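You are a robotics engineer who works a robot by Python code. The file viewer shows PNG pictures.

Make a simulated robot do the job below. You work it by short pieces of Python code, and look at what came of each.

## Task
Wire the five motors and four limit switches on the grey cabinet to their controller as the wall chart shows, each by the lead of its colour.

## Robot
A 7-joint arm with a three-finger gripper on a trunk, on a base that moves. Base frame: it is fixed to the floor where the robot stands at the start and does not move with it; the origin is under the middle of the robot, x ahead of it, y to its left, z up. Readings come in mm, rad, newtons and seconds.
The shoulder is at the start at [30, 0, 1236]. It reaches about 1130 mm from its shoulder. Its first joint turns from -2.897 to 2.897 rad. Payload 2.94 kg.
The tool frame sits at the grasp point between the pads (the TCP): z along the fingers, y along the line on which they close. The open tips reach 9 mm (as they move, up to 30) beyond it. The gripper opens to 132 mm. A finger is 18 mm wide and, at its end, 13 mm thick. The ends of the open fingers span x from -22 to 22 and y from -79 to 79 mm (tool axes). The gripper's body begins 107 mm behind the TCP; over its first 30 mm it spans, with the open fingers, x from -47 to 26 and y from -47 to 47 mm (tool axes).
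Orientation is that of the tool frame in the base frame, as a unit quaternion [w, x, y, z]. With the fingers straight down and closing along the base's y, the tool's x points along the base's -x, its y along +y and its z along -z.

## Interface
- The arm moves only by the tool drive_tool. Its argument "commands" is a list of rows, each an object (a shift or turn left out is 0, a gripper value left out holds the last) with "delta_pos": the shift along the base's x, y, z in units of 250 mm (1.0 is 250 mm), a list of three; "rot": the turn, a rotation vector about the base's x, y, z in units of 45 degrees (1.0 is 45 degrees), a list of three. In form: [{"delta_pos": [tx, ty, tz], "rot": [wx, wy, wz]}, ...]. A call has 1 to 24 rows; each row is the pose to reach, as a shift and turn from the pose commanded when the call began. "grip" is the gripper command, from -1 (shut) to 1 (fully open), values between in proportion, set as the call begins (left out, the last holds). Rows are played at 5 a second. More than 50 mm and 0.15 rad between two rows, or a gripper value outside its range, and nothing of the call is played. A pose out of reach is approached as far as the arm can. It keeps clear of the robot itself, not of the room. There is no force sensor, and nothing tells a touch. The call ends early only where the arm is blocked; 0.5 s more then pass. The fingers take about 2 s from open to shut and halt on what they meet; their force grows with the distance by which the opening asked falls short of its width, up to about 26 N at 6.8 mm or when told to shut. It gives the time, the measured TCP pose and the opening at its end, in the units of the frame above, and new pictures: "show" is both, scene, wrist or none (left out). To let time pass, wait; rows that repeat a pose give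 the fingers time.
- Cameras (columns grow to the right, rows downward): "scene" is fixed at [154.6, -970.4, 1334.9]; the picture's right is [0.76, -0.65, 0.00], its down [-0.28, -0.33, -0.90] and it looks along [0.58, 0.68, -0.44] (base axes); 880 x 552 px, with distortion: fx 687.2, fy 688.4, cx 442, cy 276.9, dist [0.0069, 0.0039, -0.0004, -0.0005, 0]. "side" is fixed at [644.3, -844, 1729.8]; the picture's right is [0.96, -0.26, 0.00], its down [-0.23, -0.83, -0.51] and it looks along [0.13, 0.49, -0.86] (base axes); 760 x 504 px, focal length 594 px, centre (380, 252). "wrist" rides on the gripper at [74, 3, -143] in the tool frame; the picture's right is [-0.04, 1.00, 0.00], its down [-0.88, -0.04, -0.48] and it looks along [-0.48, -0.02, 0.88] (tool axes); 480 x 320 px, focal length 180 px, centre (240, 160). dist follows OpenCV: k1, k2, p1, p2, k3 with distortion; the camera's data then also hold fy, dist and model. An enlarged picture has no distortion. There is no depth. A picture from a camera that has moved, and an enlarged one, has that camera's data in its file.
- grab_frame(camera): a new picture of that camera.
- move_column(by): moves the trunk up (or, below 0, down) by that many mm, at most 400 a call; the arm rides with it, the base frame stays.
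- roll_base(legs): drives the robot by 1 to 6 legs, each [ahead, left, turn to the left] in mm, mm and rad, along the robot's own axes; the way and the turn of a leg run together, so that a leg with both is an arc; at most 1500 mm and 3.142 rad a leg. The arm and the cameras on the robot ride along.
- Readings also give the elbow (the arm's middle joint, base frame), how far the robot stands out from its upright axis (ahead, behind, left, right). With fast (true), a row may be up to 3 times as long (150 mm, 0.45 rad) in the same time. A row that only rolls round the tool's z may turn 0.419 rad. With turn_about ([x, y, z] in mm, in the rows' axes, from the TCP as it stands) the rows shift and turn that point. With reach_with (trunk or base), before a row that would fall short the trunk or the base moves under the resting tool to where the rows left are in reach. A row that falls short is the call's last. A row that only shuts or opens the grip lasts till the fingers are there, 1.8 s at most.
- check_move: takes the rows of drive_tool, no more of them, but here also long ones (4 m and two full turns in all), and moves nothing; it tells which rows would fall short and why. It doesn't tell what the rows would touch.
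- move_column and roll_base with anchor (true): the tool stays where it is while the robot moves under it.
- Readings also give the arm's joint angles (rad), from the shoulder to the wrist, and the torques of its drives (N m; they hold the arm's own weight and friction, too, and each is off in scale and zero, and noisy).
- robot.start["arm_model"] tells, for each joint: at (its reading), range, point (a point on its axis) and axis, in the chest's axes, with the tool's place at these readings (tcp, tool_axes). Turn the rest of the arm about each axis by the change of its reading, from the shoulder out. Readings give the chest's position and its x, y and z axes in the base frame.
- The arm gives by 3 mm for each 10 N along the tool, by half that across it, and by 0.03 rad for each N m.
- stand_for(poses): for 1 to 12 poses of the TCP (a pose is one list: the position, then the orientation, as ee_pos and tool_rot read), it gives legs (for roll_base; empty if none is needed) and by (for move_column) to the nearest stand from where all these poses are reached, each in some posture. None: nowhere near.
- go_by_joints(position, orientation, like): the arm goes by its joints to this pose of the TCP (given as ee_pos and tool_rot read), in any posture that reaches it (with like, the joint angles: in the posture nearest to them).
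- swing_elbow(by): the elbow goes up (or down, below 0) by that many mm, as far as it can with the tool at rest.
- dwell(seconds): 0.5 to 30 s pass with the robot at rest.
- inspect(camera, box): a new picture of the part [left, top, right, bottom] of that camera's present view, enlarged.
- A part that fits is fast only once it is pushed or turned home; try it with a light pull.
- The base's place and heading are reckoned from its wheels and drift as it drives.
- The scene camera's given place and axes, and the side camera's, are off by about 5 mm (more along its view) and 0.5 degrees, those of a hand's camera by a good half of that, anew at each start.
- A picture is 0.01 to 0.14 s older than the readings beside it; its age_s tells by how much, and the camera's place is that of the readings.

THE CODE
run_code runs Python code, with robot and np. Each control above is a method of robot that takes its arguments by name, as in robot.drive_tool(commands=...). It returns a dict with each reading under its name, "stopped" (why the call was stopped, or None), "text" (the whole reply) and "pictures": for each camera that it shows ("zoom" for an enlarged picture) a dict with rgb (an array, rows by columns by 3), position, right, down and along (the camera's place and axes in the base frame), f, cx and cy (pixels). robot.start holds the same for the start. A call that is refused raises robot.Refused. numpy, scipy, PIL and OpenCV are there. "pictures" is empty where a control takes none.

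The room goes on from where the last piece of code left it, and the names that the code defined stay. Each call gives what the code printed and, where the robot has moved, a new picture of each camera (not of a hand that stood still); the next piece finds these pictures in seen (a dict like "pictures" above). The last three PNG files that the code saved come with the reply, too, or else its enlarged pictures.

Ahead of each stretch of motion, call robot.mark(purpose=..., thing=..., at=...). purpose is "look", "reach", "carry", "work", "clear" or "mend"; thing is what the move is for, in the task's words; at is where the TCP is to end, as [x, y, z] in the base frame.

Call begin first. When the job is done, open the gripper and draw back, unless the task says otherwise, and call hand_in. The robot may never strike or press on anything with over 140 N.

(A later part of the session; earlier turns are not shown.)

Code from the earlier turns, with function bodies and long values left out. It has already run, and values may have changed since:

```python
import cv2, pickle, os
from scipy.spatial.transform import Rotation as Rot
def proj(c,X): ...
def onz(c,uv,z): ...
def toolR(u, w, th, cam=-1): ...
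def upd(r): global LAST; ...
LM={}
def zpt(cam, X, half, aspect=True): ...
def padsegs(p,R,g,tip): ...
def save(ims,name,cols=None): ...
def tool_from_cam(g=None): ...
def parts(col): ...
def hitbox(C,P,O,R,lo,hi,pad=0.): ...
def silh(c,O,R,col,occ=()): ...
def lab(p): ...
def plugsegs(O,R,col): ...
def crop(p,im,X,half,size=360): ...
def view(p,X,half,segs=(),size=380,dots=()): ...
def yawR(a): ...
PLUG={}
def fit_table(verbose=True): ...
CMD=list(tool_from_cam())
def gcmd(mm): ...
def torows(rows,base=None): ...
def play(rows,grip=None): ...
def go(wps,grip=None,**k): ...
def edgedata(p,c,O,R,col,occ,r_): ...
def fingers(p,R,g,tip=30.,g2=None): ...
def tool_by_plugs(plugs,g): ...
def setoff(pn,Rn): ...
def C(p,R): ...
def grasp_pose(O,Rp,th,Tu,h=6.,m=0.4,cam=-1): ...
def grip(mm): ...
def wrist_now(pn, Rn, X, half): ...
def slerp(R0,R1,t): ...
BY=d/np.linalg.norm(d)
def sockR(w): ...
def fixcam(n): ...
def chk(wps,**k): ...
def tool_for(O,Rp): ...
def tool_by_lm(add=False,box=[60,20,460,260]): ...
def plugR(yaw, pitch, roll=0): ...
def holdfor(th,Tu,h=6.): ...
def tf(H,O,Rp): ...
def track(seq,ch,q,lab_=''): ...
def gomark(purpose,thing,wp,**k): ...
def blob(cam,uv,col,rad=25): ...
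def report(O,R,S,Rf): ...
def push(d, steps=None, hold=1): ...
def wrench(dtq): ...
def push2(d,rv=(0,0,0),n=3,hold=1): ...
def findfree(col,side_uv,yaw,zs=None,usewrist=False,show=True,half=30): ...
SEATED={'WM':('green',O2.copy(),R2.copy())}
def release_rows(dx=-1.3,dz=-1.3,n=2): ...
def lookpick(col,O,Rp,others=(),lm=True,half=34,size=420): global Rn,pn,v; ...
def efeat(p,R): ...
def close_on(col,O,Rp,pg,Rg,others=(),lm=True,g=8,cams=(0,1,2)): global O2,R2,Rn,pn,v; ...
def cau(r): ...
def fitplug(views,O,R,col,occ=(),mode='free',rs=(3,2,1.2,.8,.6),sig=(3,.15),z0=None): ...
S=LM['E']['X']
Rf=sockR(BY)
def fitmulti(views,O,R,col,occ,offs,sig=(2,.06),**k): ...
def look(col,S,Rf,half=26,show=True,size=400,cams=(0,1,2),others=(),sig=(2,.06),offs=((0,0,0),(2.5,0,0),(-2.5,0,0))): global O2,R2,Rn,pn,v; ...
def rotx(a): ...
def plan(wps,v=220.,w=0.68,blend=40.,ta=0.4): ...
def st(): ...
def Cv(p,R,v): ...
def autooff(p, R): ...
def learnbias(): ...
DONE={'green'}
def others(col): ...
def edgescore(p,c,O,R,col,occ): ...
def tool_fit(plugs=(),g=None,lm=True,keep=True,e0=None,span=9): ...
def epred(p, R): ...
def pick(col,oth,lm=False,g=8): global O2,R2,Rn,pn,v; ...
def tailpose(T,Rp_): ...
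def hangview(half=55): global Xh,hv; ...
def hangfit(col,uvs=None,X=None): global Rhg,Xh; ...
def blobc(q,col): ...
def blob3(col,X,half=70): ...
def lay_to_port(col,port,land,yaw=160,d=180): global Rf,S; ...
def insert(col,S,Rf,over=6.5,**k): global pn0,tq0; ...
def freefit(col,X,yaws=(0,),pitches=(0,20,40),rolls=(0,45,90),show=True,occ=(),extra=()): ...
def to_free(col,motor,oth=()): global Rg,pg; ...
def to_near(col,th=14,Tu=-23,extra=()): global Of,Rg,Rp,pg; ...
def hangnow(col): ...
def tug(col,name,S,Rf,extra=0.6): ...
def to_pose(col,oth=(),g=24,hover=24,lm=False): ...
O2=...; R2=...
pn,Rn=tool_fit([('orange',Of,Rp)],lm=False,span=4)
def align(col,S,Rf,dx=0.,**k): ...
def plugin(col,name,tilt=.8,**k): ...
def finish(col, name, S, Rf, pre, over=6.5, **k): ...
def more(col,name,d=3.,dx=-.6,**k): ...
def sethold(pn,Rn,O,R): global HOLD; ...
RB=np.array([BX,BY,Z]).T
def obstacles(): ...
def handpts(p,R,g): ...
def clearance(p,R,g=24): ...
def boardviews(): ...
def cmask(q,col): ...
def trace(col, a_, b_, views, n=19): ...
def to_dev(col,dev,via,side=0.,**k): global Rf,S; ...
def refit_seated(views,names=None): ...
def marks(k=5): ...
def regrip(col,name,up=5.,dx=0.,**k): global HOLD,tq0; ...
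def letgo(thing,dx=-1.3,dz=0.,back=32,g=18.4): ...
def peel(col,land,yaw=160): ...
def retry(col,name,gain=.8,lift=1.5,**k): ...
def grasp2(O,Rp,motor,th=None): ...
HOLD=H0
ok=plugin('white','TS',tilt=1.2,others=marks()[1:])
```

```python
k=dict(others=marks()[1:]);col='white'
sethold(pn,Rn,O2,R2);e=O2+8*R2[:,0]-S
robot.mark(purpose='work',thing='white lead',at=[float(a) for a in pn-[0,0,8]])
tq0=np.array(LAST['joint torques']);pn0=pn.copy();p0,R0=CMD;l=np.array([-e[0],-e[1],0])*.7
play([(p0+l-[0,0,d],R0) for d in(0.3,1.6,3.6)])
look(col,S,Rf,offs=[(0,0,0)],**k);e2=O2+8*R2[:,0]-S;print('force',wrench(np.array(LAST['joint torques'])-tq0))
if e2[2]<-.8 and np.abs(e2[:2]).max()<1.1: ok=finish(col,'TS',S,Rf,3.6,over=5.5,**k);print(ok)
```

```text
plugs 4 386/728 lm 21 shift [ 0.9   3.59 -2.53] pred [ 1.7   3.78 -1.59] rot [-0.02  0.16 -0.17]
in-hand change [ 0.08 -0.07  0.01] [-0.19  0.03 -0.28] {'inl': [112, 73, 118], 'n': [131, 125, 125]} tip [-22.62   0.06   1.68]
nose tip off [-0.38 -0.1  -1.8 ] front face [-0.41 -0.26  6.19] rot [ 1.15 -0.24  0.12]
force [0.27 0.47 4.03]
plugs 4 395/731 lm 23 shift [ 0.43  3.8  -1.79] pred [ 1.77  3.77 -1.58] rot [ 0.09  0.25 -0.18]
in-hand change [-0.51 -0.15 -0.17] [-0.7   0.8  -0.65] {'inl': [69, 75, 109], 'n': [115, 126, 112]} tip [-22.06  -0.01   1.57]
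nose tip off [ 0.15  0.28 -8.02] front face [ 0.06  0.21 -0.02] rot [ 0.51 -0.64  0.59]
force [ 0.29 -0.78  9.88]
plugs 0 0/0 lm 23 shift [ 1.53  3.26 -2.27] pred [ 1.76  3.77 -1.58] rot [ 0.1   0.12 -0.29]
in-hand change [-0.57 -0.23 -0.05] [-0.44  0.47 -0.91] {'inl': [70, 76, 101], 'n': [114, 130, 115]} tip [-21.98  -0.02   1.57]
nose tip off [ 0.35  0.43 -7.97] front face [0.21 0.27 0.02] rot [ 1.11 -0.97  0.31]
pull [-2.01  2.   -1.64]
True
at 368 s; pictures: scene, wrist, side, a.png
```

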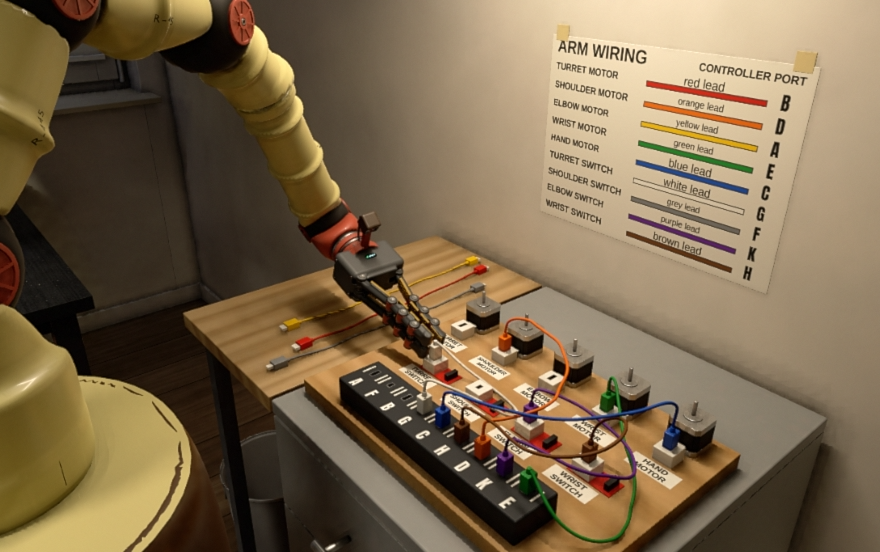

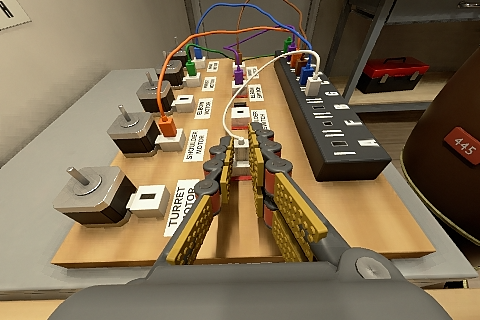

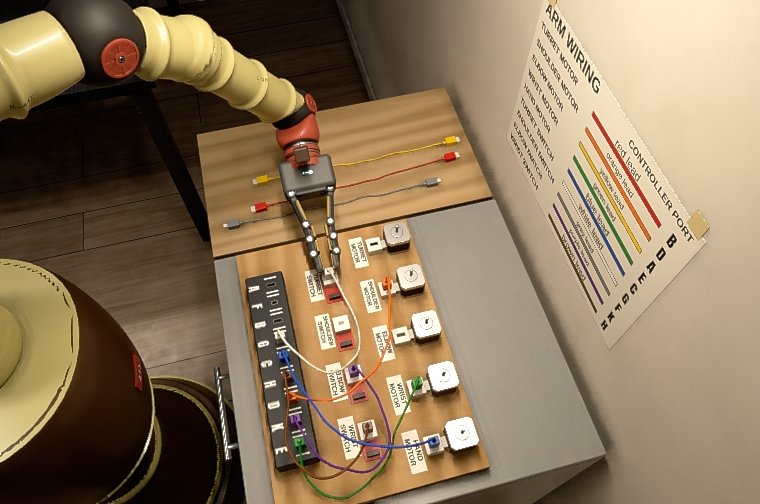

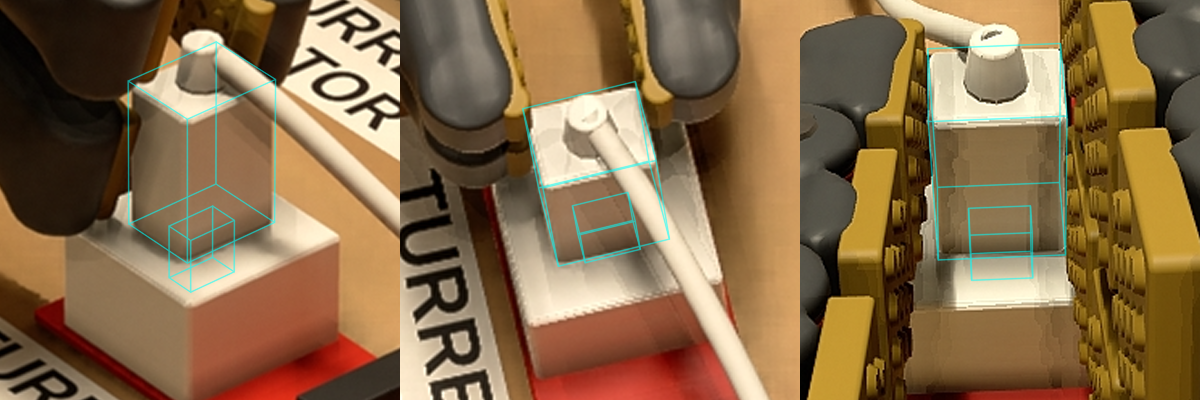

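```python
X=np.array([605,-155,778.]);qa=zpt('side',X,70);qb=zpt('scene',X,70)
def ortho(q,x0,x1,y0,y1,z,s=5):
    xs=np.arange(x0,x1,1/s);ys=np.arange(y1,y0,-1/s);G=np.stack(np.meshgrid(xs,ys),-1);P=np.c_[G.reshape(-1,2),np.full(G.shape[0]*G.shape[1],z)]
    uv=(proj(q['cam'],P)-.5).reshape(G.shape).astype(np.float32);im=cv2.remap(q['rgb'],uv[...,0],uv[...,1],cv2.INTER_LINEAR)
    for x in range(x0,x1,20): cv2.line(im,((x-x0)*s,0),((x-x0)*s,12),(0,255,255),1);cv2.putText(im,str(x),((x-x0)*s+2,22),0,.4,(0,255,255),1)
    for y in range(y1,y0,-10): cv2.line(im,(0,(y1-y)*s),(12,(y1-y)*s),(0,255,255),1);cv2.putText(im,str(y),(14,(y1-y)*s+4),0,.4,(0,255,255),1)
    return im
Of,Rp=PLUG['red',0];pg,Rg=grasp_pose(Of,Rp,15.5,-23,m=0.0);print(pg,Rg)
ims=[ortho(q,540,680,-200,-120,776.5) for q in (qa,qb)]
for im in ims:
    for g_ in (23,):
        for (a,b,sg) in ((-22,-4,1),(4,22,1),(-9,9,-1)):
            P=[pg+Rg@np.array([x,sg*y,30]) for x,y in((a,g_/2),(b,g_/2),(b,g_/2+13),(a,g_/2+13))]
            cv2.polylines(im,[np.array([((p[0]-540)*5,(-120-p[1])*5) for p in P]).astype(np.int32)],True,(0,255,0),1)
save(ims,'c',cols=1)
```

```text
[ 617.73 -148.31  809.36] [[ 0.96  0.04 -0.27]
 [ 0.04 -1.   -0.01]
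 [-0.27  0.   -0.96]]
at 368 s; pictures: c.png
```

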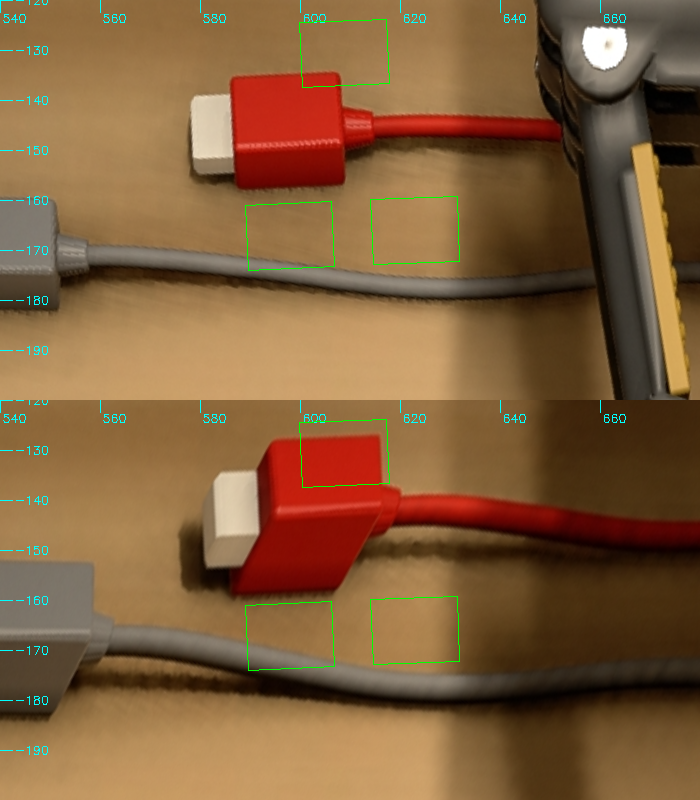

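```python
Rf_=sockR(BY)
for dev in ('TM','EM','SS'):
  for th,Tu,Tw in ((15.5,-23,-.1),(18,-22.5,.8),(22,-21,2.2),(25,-20,3.3),(34,-11.8,6.2),(45,-15.5,2.3)):
    R=toolR(Rf_[:,0],Rf_[:,2],th);p=LM[dev]['X']+Tu*Rf_[:,0]+Tw*Rf_[:,2]-R[:,2]*30
    print(dev,th,Tu,Tw,round(clearance(p,R,15.2),1),round(clearance(p,R,18.4),1))
```

```text
TM 15.5 -23 -0.1 -2.2 -2.2
TM 18 -22.5 0.8 -1.8 -1.8
TM 22 -21 2.2 -0.2 -1.1
TM 25 -20 3.3 0.5 -1.1
TM 34 -11.8 6.2 -0.7 -1.1
TM 45 -15.5 2.3 -0.1 -1.1
EM 15.5 -23 -0.1 -2.2 -2.2
EM 18 -22.5 0.8 -1.8 -1.8
EM 22 -21 2.2 -0.2 -1.1
EM 25 -20 3.3 0.5 -1.1
EM 34 -11.8 6.2 -0.7 -1.1
EM 45 -15.5 2.3 -0.1 -1.1
SS 15.5 -23 -0.1 19.8 19.8
SS 18 -22.5 0.8 19.6 19.6
SS 22 -21 2.2 18.6 18.6
SS 25 -20 3.3 18.1 18.1
SS 34 -11.8 6.2 11.6 11.6
SS 45 -15.5 2.3 17.9 17.9
at 368 s; pictures: none, as the robot has not moved
```

```python
def to_near2(col,th=15.5,Tu=-23,g=23,zmin=900,extra=(),dy=35):
    global pg,Rg,Of,Rp
    Of,Rp=PLUG[col,0];pg,Rg=grasp_pose(Of,Rp,th,Tu,m=0.0);p0,R0=CMD;autooff(pg,Rg)
    a=p0+[-12,dy,35];a[2]=max(a[2],zmin)
    wp=[(a,slerp(R0,Rg,.3)),C(pg+[18,-14,88],slerp(R0,Rg,.92)),Cv(pg-Rg[:,2]*42,Rg,120),Cv(pg-Rg[:,2]*20,Rg,60)]
    gomark('reach',col+' lead',wp,grip=g,v=180,blend=30)
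    lookpick(col,Of,Rp,others(col)+list(extra),lm=False,half=30,size=300);print('err (u,v,z)',Rp.T@(pn-pg+Rg[:,2]*20))
letgo('white lead',dx=0,g=20,back=32);DONE.add('white')
to_near2('red',g=20.5)
```

```text
t 375.6  g 20.4 q [-0.47  0.37  0.78  1.33  0.14  0.91 -2.82]
plugs 3 370/383 lm 0 shift [ 2.89  2.62 -2.32] pred [ 3.15  2.77 -2.28] rot [ 0.06 -0.    0.08]
err (u,v,z) [ 1.72 -0.2   0.49]
at 376 s; pictures: scene, wrist, side, a.png
```

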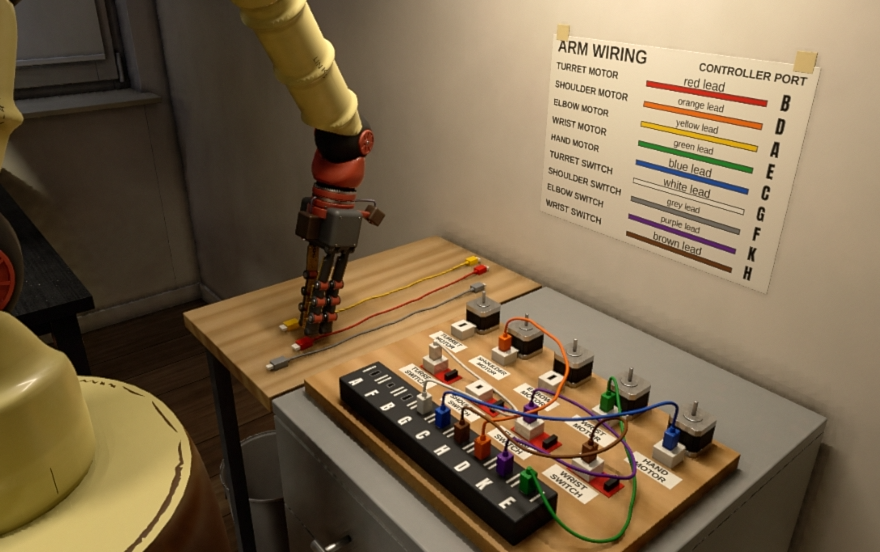

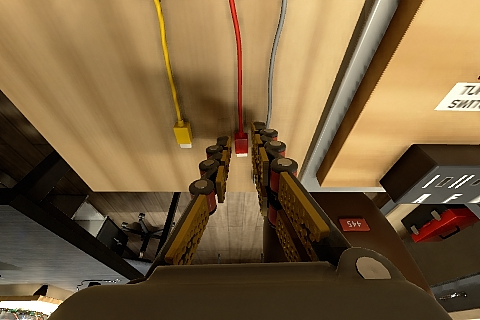

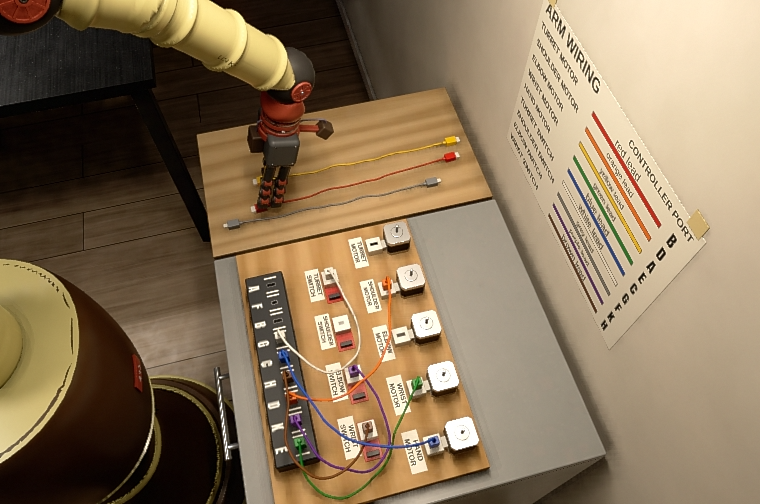

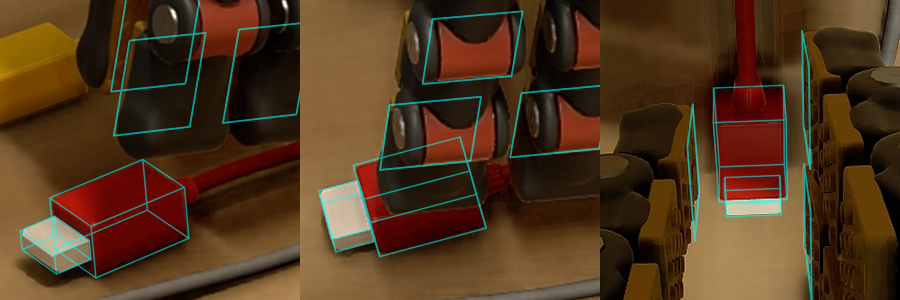

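```python
if pick('red',others('red')): peel('red',(960,-410),yaw=168)
```

```text
off [-1.9   4.03 -2.26] [-0.14  0.34  0.22]
t 376.7  g 20.1 q [-0.47  0.38  0.8   1.33  0.15  0.87 -2.82]
plugs 3 361/366 lm 0 shift [ 2.91  2.76 -1.53] pred [ 2.89  2.62 -2.32] rot [ 0.01  0.03 -0.02]
err (u,v,z) [0.92 0.15 1.33]
off [-2.81  3.84 -0.94] [ 0.09  0.34 -0.12]
width 15.1
plugs 2 173/186 lm 0 shift [ 2.55  2.84 -1.59] pred [ 2.91  2.76 -1.53] rot [0.   0.01 0.01]
plug moved [0.12 0.42 0.01] [ 0.15  0.15 -1.25] {'inl': [131], 'n': [131]}
tip in plug frame [-22.32  -0.1    0.23]
off [-3.63  3.16 -0.51] [-0.22  0.25 -0.18]
t 382.1  g 15.1 q [-0.45  0.41  0.39  0.9  -0.36  1.   -2.41]
t 384.8  g 15.1 q [-0.05  0.24  0.45  1.11 -0.17  0.85 -2.8 ]
at 385 s; pictures: scene, wrist, side, a.png
```

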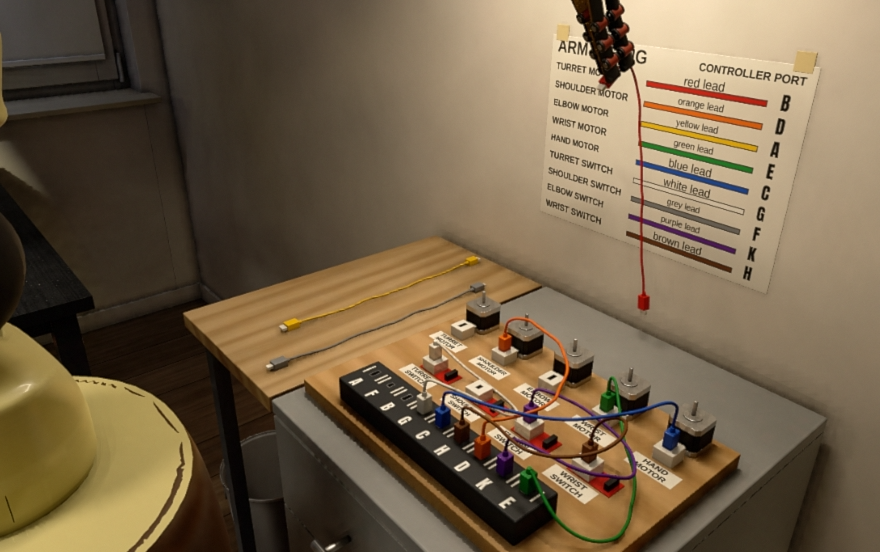

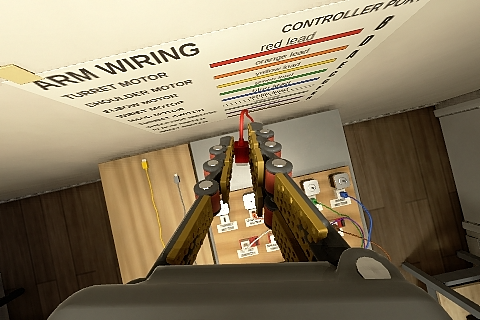

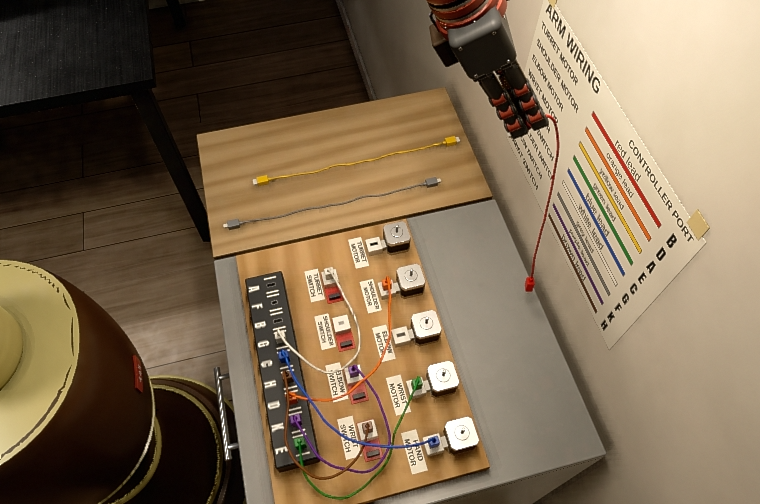

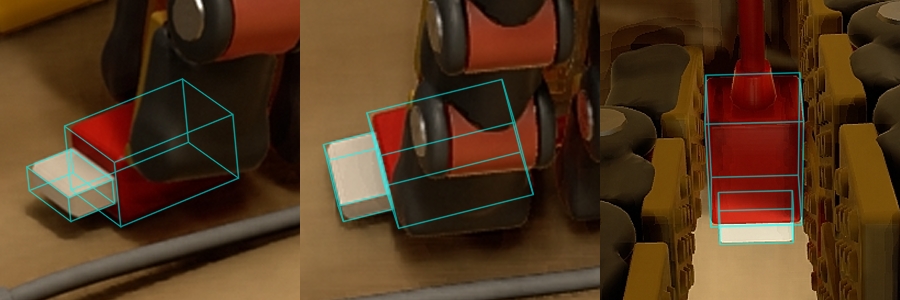

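```python
p,R=tool_from_cam();t0=p+R@HOLD[0]-29*(R@HOLD[1])[:,0];Xe=t0+[44,0,-348];print(t0,Xe)
for i in range(4): blob3('red',Xe,60)
hangnow('red')
```

```text
[ 956.98 -410.59 1188.06] [1000.98 -410.59  840.06]
blob [1003.56 -436.53  839.54] 0.5
blob [1003.34 -434.33  839.35] 0.4
blob [1003.12 -433.11  839.25] 0.0
blob [1003.11 -433.12  839.24] 0.0
blob [1003.03 -433.27  839.36] 0.0
score 0.79 front [1002.4  -433.76  828.43] u [-0.04 -0.04 -1.  ] flat-face azimuth [(0.79, 166), (0.79, 166), (0.79, 166), (0.79, 166), (0.79, 166)]
offset from held tail [  45.42  -23.27 -359.63]
at 389 s; pictures: a.png
```

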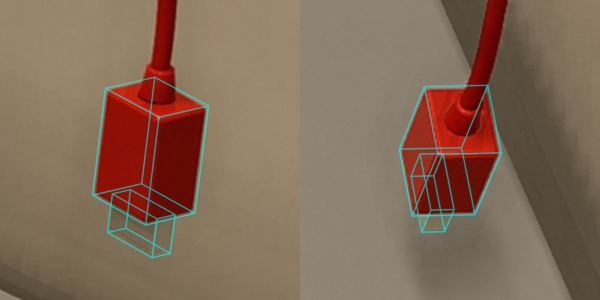

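```python
Xh[1]=-430
lay_to_port('red','B',(1000,-416),yaw=168,d=181)
```

```text
t 395.2  g 15.1 q [-0.58  0.31  1.19  1.21 -0.91  1.56 -0.36]
plugs 0 0/0 lm 14 shift [-0.27  3.97 -1.49] pred [ 0.31  3.91 -2.37] rot [-0.09  0.19 -0.14]
in-hand change [ 0.42 -0.03 -0.01] [-0.85 -1.02 -0.33] {'inl': [143, 99, 135], 'n': [150, 119, 140]} tip [-22.73   0.15   0.65]
nose tip off [-2.    0.11 16.12] front face [-2.04 -0.06 24.12] rot [ 1.22 -0.26  0.7 ]
at 395 s; pictures: scene, wrist, side, a.png
```

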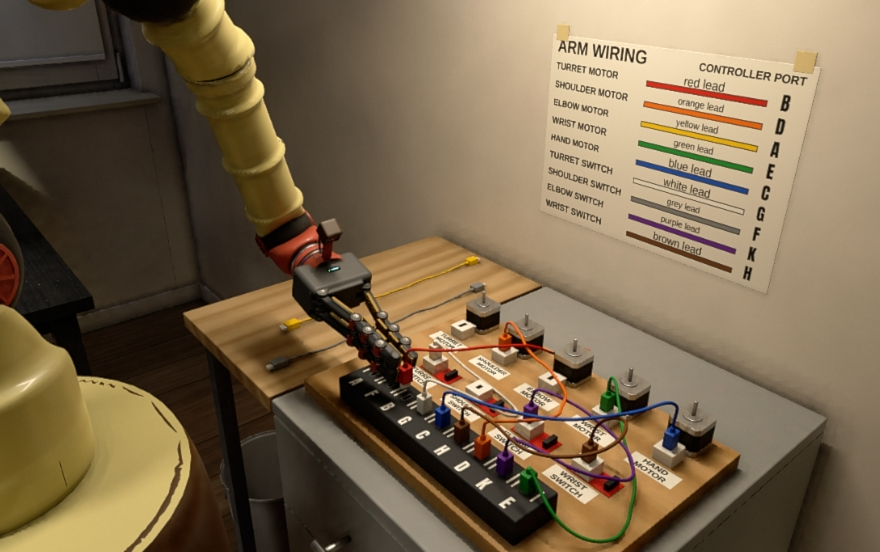

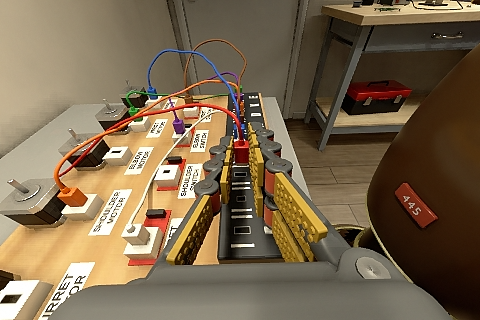

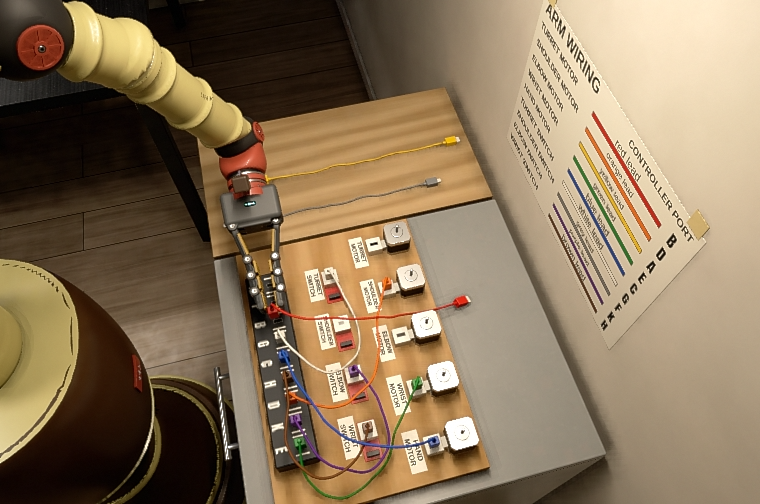

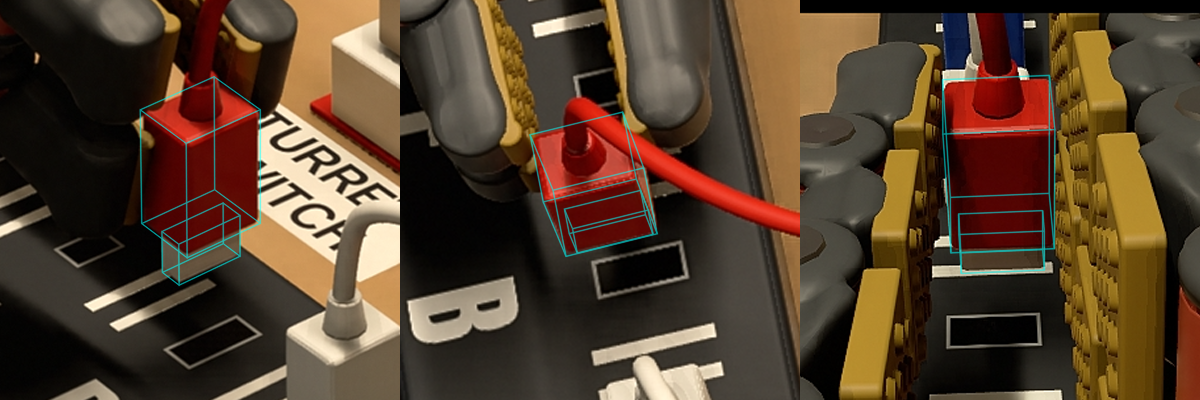

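```python
ok=plugin('red','B',tilt=1.2);print(ok)
```

```text
off [-4.85  4.68 -2.31] [ 0.2   0.09 -0.15]
t 396.6  g 15.1 q [-0.57  0.35  1.18  1.18 -0.92  1.54 -0.35]
plugs 0 0/0 lm 16 shift [ 0.52  2.96 -2.35] pred [-0.13  3.92 -1.69] rot [-0.02  0.18 -0.12]
in-hand change [ 0.05  0.07 -0.11] [-0.04 -0.04 -0.79] {'inl': [142, 95, 132], 'n': [150, 119, 132]} tip [-22.78  -0.01   0.77]
nose tip off [ 1.22 -0.65  2.27] front face [ 1.14 -0.83 10.27] rot [ 0.08 -0.5   0.09]
plugs 0 0/0 lm 16 shift [ 0.79  3.79 -2.85] pred [-0.08  3.89 -1.75] rot [ 0.01  0.29 -0.16]
in-hand change [ 0.   -0.04 -0.  ] [-0.36 -0.11 -0.87] {'inl': [106, 103, 99], 'n': [116, 119, 107]} tip [-22.78   0.01   0.82]
nose tip off [-0.28 -0.24 -2.01] front face [-0.44 -0.36  5.99] rot [ 0.85 -1.12  0.21]
force [-0.12  0.35  5.63]
plugs 0 0/0 lm 17 shift [-0.61  2.92 -1.8 ] pred [ 0.57  3.81 -2.58] rot [-0.07  0.36 -0.25]
in-hand change [-1.   -0.11 -0.87] [-0.61  2.66 -0.83] {'inl': [102, 107, 82], 'n': [106, 120, 100]} tip [-21.83   0.09   0.63]
nose tip off [-0.17 -0.31 -7.85] front face [-0.3  -0.06  0.15] rot [-1.83 -0.92  0.51]
force [-0.84  2.83 21.4 ] hand moved [ -1.76   1.9  -11.34]
plugs 0 0/0 lm 17 shift [ 0.11  4.22 -2.93] pred [ 0.56  3.81 -2.56] rot [ 0.07  0.21 -0.19]
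in-hand change [-1.05 -0.04 -0.93] [ 0.05  2.64 -0.79] {'inl': [103, 109, 74], 'n': [106, 120, 102]} tip [-21.78   0.05   0.71]
nose tip off [-0.15 -0.27 -7.82] front face [-0.28 -0.1   0.18] rot [-1.2  -0.93 -0.06]
pull [2.25 3.25 3.04]
True
at 400 s; pictures: scene, wrist, side, a.png
```

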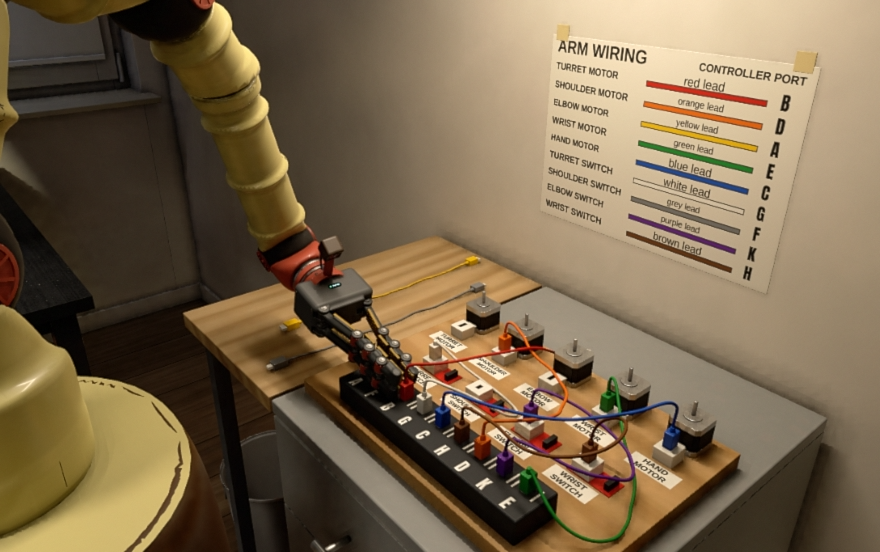

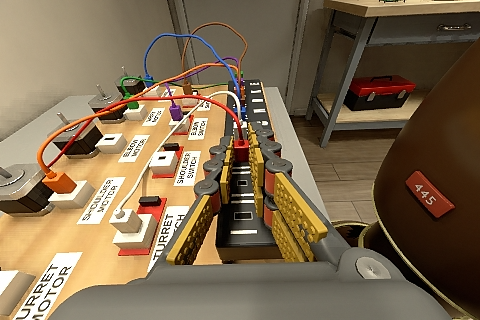

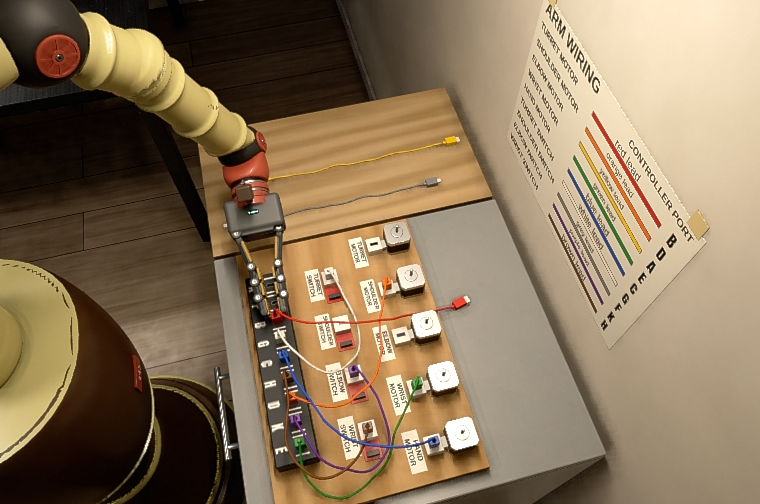

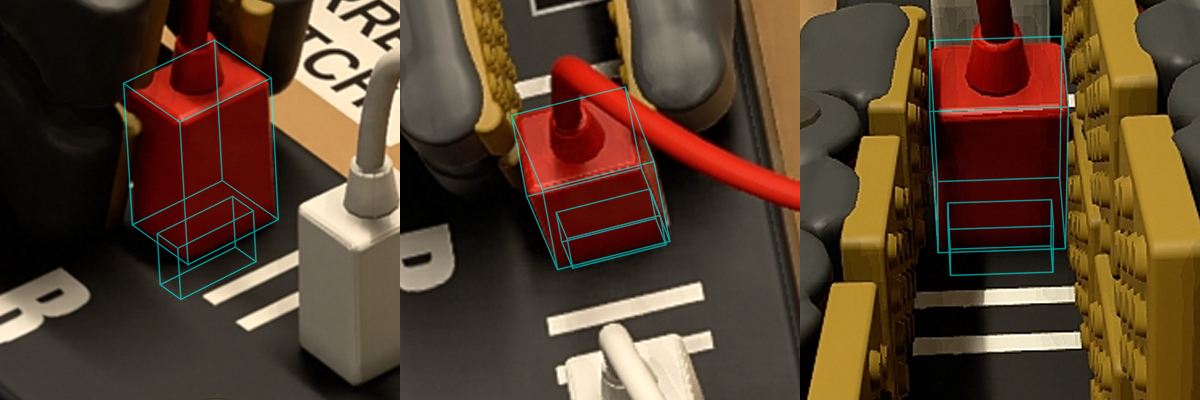

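```python
def flatfit(col,uv,yaws=(-4,4,12),pitches=(0,12,25)):
    X=onz(fixcam('side'),uv,782);vs=[zpt('scene',X,35),zpt('side',X,35)]
    occ=[(c,RB,lo,hi) for c,lo,hi in obstacles()];best=[]
    for pt in pitches:
      for dy in(-2.5,0,2.5):
        for yw in yaws:
            R=plugR(yw,pt);O=X+10*R[:,0]+[0,dy,0];O[2]=780.5
            O,R,info=fitplug(vs,O,R,col,occ,mode='flat' if pt==0 else 'free',sig=(6,.3),rs=(4,3,2,1.2,.8,.6),z0=780.5);best.append((sum(info['inl'])/sum(info['n']),O,R,info))
    best.sort(key=lambda b:-b[0])
    for b in best[:4]: print(round(b[0],2),b[1],Rot.from_matrix(b[2]).as_euler('ZYX',degrees=True),b[3])
    _,O,R,_=best[0];save([view(q,X,26,plugsegs(O,R,col),400) for q in vs],'b');return O,R
Of,Rp=flatfit('red',(460,302))
pg,Rg=grasp2(Of,Rp,True);print(pg)
for th,Tu in ((22,-21),(25,-19.5),(28,-17),(31,-14.5)):
    p_,R_=grasp_pose(Of,Rp,th,Tu,m=0.);print(th,Tu,round(clearance(p_,R_),1))
```

```text
0.97 [ 908.73 -445.76  780.49] [12.39 -0.01 -0.  ] {'inl': [4, 189], 'n': [5, 194]}
0.96 [ 908.74 -445.77  780.49] [12.34 -0.01 -0.  ] {'inl': [3, 189], 'n': [5, 194]}
0.96 [ 908.73 -445.77  780.49] [12.37 -0.01 -0.  ] {'inl': [3, 189], 'n': [5, 194]}
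0.96 [ 908.73 -445.76  780.49] [12.38 -0.01 -0.  ] {'inl': [3, 189], 'n': [5, 194]}
pitch 0 theta 34 T -11.8 6.2 clearance 1.9
[ 880.81 -451.89  811.61]
22 -21 -1.2
25 -19.5 -1.8
28 -17 0.0
31 -14.5 0.1
at 400 s; pictures: b.png
```

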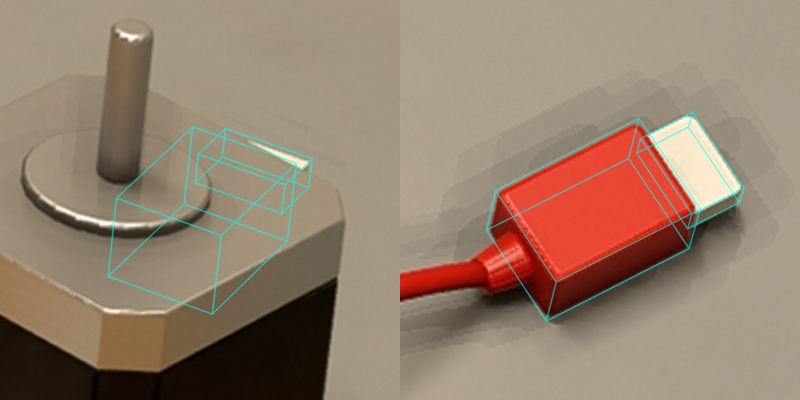

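```python
def clr2(p,R,g):
    P=handpts(p,R,g);out=[]
    for i,(c,lo,hi) in enumerate(obstacles()):
        q=(P-c)@RB;e=np.maximum(np.array(lo)-q,q-np.array(hi));d=np.linalg.norm(np.maximum(e,0),axis=1)+np.minimum(e.max(1),0)
        if i<10 and i%2==0: d=np.maximum(d,(np.abs(q[:,0])+np.abs(q[:,1])-(42.4-4))/1.414)
        j=d.argmin();out.append((round(float(d[j]),1),i,np.round(P[j]),np.round(R.T@(P[j]-p))))
    return sorted(out,key=lambda o:o[0])[:3]
for g_ in (24,21):
    for th,Tu in ((34,-11.8),(30,-14.5),(26,-17)):
        for yw in (12.4,8):
            Rq=plugR(yw,0);Oc=Of-15*Rp[:,0]+15*Rq[:,0]
            p_,R_=grasp_pose(Oc,Rq,th,Tu,m=0.);print(g_,th,Tu,yw,[clr2(p_-R_[:,2]*h,R_,g_)[0][0] for h in (0,12,24,40)],clr2(p_,R_,g_)[:2])
```

```text
24 34 -11.8 12.4 [1.9, 2.2, 5.0, 8.4] [(1.9, 10, array([ 855., -428.,  797.]), array([25., 29.,  1.])), (8.3, 2, array([ 841., -431.,  818.]), array([ 25.,  29., -24.]))]
24 34 -11.8 8 [2.9, 2.7, 4.7, 4.8] [(2.9, 10, array([ 854., -425.,  801.]), array([25., 29., -4.])), (4.8, 2, array([ 839., -427.,  830.]), array([ 21.,  29., -37.]))]
24 30 -14.5 12.4 [0.4, 0.3, 4.2, 8.4] [(0.4, 10, array([ 853., -428.,  798.]), array([25., 29.,  1.])), (8.4, 2, array([ 841., -431.,  820.]), array([ 25.,  29., -24.]))]
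24 30 -14.5 8 [1.8, 2.0, 4.9, 4.8] [(1.8, 10, array([ 855., -425.,  798.]), array([25., 29.,  1.])), (4.7, 2, array([ 839., -427.,  833.]), array([ 21.,  29., -37.]))]
24 26 -17 12.4 [0.4, 1.2, 3.3, 8.4] [(0.4, 10, array([ 853., -428.,  796.]), array([25., 29.,  5.])), (8.4, 2, array([ 841., -431.,  822.]), array([ 25.,  29., -24.]))]
24 26 -17 8 [1.6, 1.3, 4.5, 4.8] [(1.6, 10, array([ 853., -425.,  800.]), array([25., 29.,  1.])), (4.9, 2, array([ 839., -427.,  829.]), array([ 25.,  29., -33.]))]
21 34 -11.8 12.4 [2.3, 2.3, 5.2, 9.2] [(2.3, 10, array([ 855., -429.,  797.]), array([25., 27.,  1.])), (9.3, 4, array([ 849., -470.,  842.]), array([ 12., -11., -45.]))]
21 34 -11.8 8 [3.0, 2.9, 6.2, 6.2] [(3.0, 10, array([ 854., -427.,  801.]), array([25., 27., -4.])), (6.2, 2, array([ 840., -429.,  836.]), array([ 17.,  28., -41.]))]
21 30 -14.5 12.4 [0.6, 0.7, 4.6, 9.8] [(0.6, 10, array([ 853., -430.,  798.]), array([25., 28.,  1.])), (9.7, 2, array([ 842., -432.,  835.]), array([ 17.,  28., -37.]))]
21 30 -14.5 8 [2.0, 2.2, 5.8, 6.3] [(2.0, 10, array([ 855., -427.,  798.]), array([25., 28.,  1.])), (6.2, 2, array([ 840., -429.,  833.]), array([ 21.,  28., -37.]))]
21 26 -17 12.4 [0.8, 1.2, 3.6, 9.7] [(0.8, 10, array([ 853., -430.,  796.]), array([25., 28.,  5.])), (9.8, 2, array([ 841., -432.,  822.]), array([ 25.,  28., -24.]))]
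21 26 -17 8 [1.6, 1.4, 4.7, 6.3] [(1.6, 10, array([ 853., -427.,  800.]), array([25., 28.,  1.])), (6.4, 2, array([ 839., -429.,  829.]), array([ 25.,  27., -33.]))]
at 400 s; pictures: none, as the robot has not moved
```

```python
pg,Rg=grasp_pose(Of,Rp,35,-12,m=0.);print(clr2(pg,Rg,22))
letgo('red lead',dx=0,dz=0,g=20)
to_pose('red',g=22.5 if False else 23.2)
```

```text
[(1.8, 10, array([ 855., -429.,  797.]), array([25., 28.,  1.])), (8.0, 4, array([ 848., -470.,  842.]), array([ 12., -11., -45.])), (9.2, 2, array([ 841., -432.,  823.]), array([ 21.,  28., -28.]))]
t 407.1  g 23.0 q [ 0.14  0.04  1.5   0.83  0.83  0.27 -1.1 ]
plugs 1 164/169 lm 0 shift [-0.24  0.53 -2.87] pred [ 1.35  1.15 -2.47] rot [-0.01  0.    0.01]
err (u,v,w) [-1.56 -1.94 -0.7 ]
at 407 s; pictures: scene, wrist, side, a.png
```

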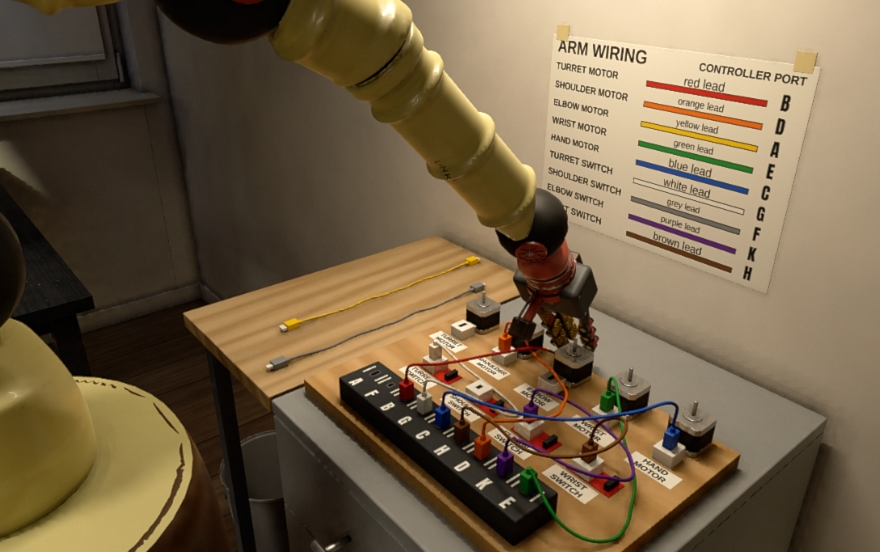

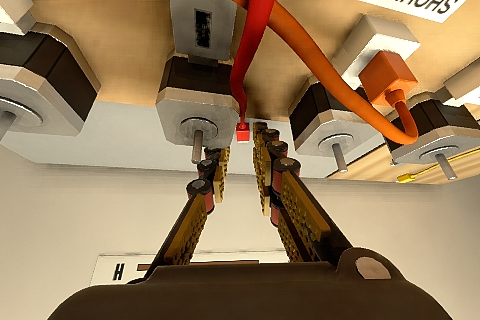

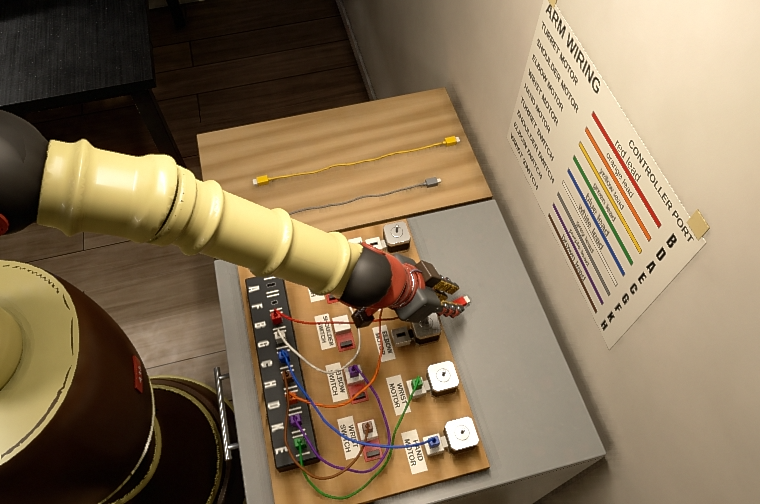

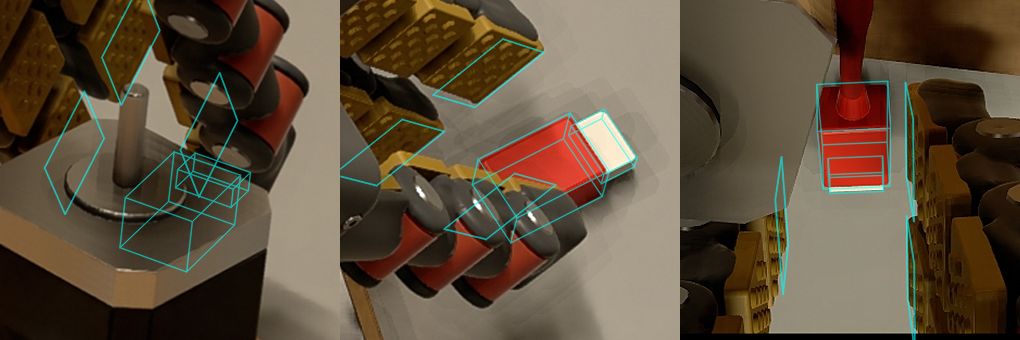

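```python
ok=pick('red',[]);print(ok)
```

```text
off [-3.   -0.95 -3.72] [-0.05 -0.09 -0.22]
t 408.6  g 23.0 q [ 0.12  0.12  1.48  0.78  0.84  0.26 -1.11]
plugs 1 167/167 lm 0 shift [-0.68  0.62 -2.7 ] pred [-0.24  0.53 -2.87] rot [ 0.   -0.02  0.  ]
err (u,v,z) [-0.65  1.64  0.97]
off [-3.98  0.51 -2.75] [-0.13 -0.02  0.09]
width 15.1
plugs 0 0/0 lm 0 shift [-0.68  0.62 -2.7 ] pred [-0.68  0.62 -2.7 ] rot [0. 0. 0.]
plug moved [ 0.58 -0.33 -0.  ] [-0.59  0.73 -0.21] {'inl': [101], 'n': [118]}
tip in plug frame [-13.3   -0.05   7.29]
off [-4.59  0.14 -1.95] [-0.   -0.11 -0.11]
True
at 410 s; pictures: scene, wrist, side, a.png
```

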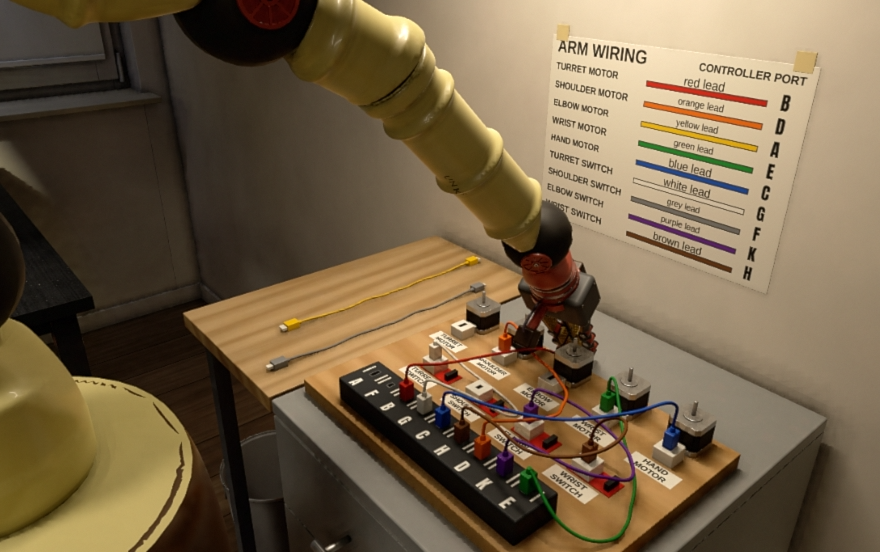

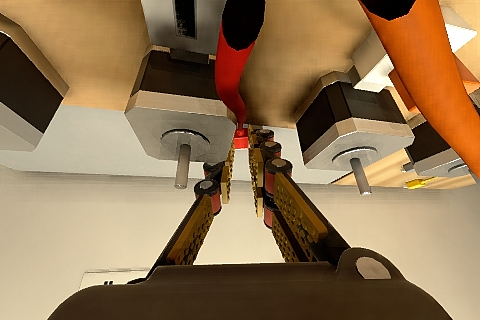

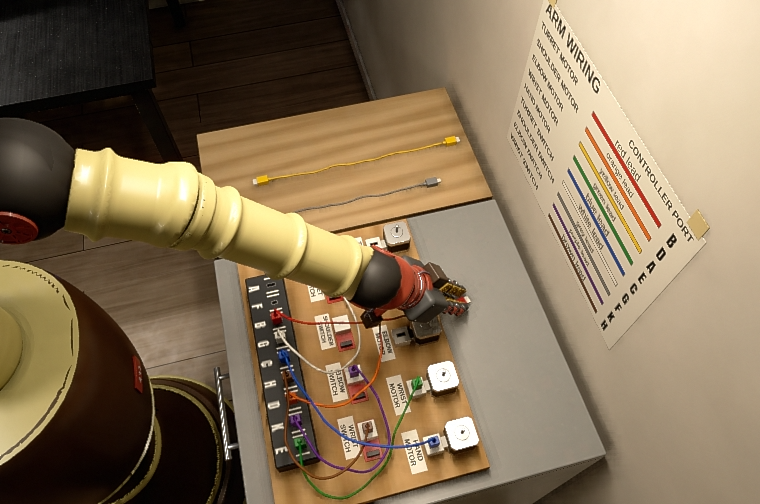

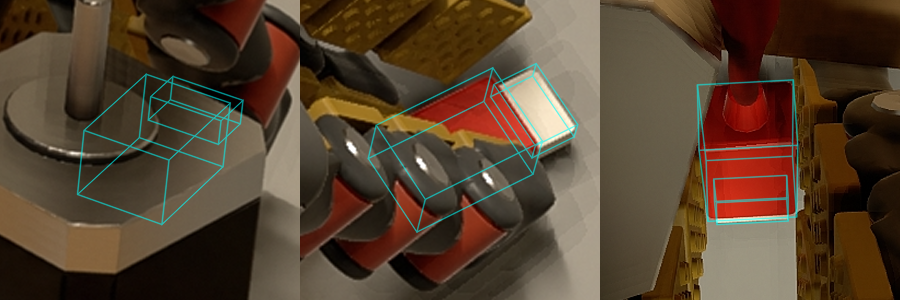

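```python
to_dev('red','TM',[((876,-450,905),.04),((825,-405,970),.55),((786,-330,945),.95)],others=marks())
```

```text
t 416.2  g 14.8 q [-0.51  0.71  0.72  0.88 -0.77  1.47 -0.68]
plugs 3 265/540 lm 14 shift [ 1.93  2.87 -1.35] pred [ 1.51  3.22 -1.64] rot [ 0.06  0.15 -0.06]
in-hand change [-0.16 -0.14  0.12] [-1.16 -0.1   0.3 ] {'inl': [167, 123, 102], 'n': [167, 149, 106]} tip [-13.13   0.07   7.2 ]
nose tip off [-2.99  1.   22.69] front face [-2.97  0.94 30.69] rot [0.43 0.16 0.94]
at 416 s; pictures: scene, wrist, side, a.png
```

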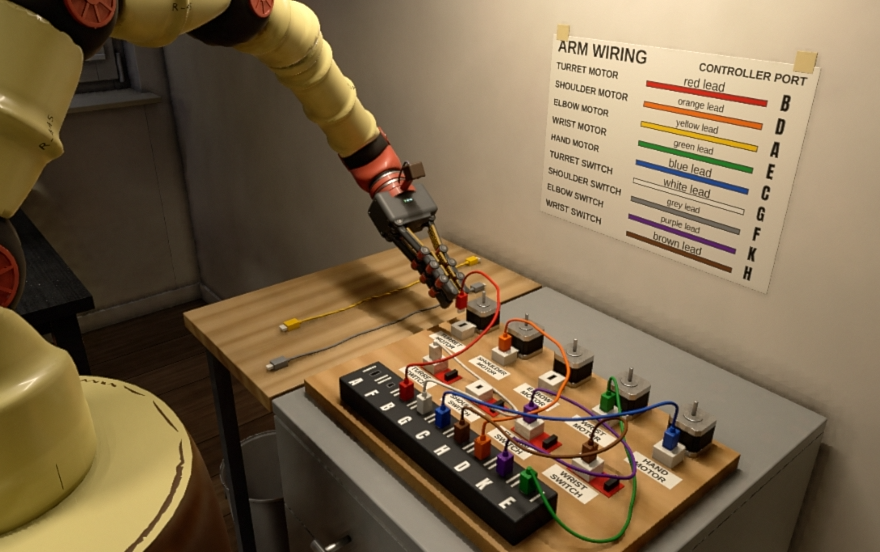

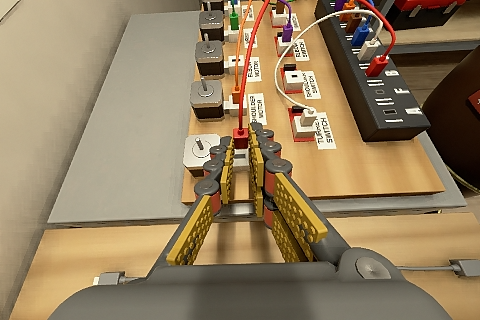

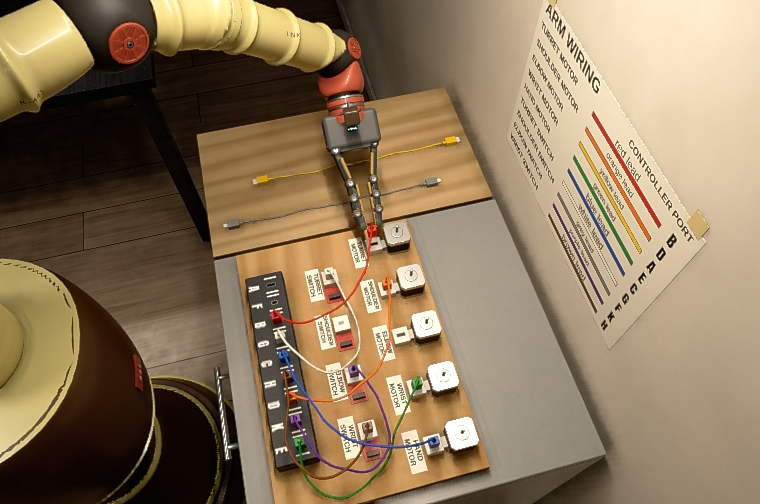

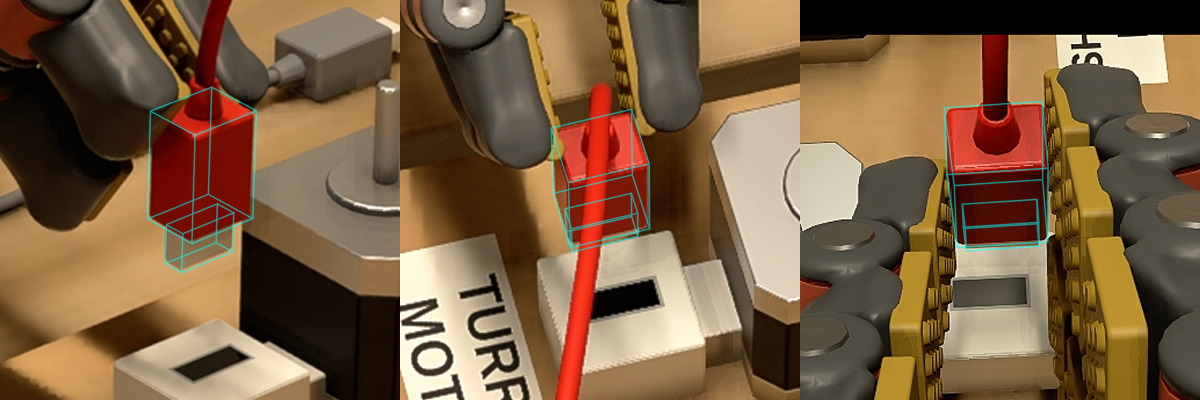

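```python
ok=plugin('red','TM',tilt=1.2,others=[SEATED[n] for n in ('SM','B','ES')]);print(ok)
```

```text
off [-2.37  5.1  -1.43] [ 0.32 -0.14 -0.22]
t 418.1  g 14.8 q [-0.51  0.74  0.72  0.87 -0.77  1.45 -0.67]
plugs 3 245/538 lm 13 shift [ 0.87  3.67 -1.42] pred [ 1.92  2.88 -1.36] rot [ 0.19  0.09 -0.06]
in-hand change [ 0.57 -0.16  0.77] [-0.99 -4.16 -0.1 ] {'inl': [161, 100, 113], 'n': [166, 126, 113]} tip [-13.19   0.15   7.41]
nose tip off [-1.39  0.23  1.8 ] front face [-1.4  -0.49  9.77] rot [ 3.97 -0.07  1.04]
plugs 3 270/541 lm 13 shift [ 1.73  2.93 -2.76] pred [ 1.06  3.52 -1.4 ] rot [ 0.01  0.03 -0.01]
in-hand change [ 0.21 -0.03  0.02] [-1.4  -0.55 -0.15] {'inl': [131, 102, 83], 'n': [135, 126, 84]} tip [-13.33   0.07   7.51]
nose tip off [ 0.03  0.2  -1.84] front face [-0.01 -0.55  6.12] rot [ 5.42 -0.36  1.45]
force [-0.47 -2.76  2.24]
plugs 3 245/541 lm 13 shift [ 1.09  3.44 -1.26] pred [ 1.04  3.54 -1.41] rot [ 0.02  0.08 -0.07]
in-hand change [ 0.12 -0.07 -0.1 ] [-1.31 -0.27 -0.31] {'inl': [122, 99, 83], 'n': [126, 127, 83]} tip [-13.28   0.09   7.57]
nose tip off [ 0.33  0.41 -3.82] front face [ 0.17 -0.3   4.14] rot [ 5.06 -1.19  1.02]
force [-8.63 -5.64 25.11] hand moved [ 1.32  0.48 -5.68]
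False
at 421 s; pictures: scene, wrist, side, a.png
```

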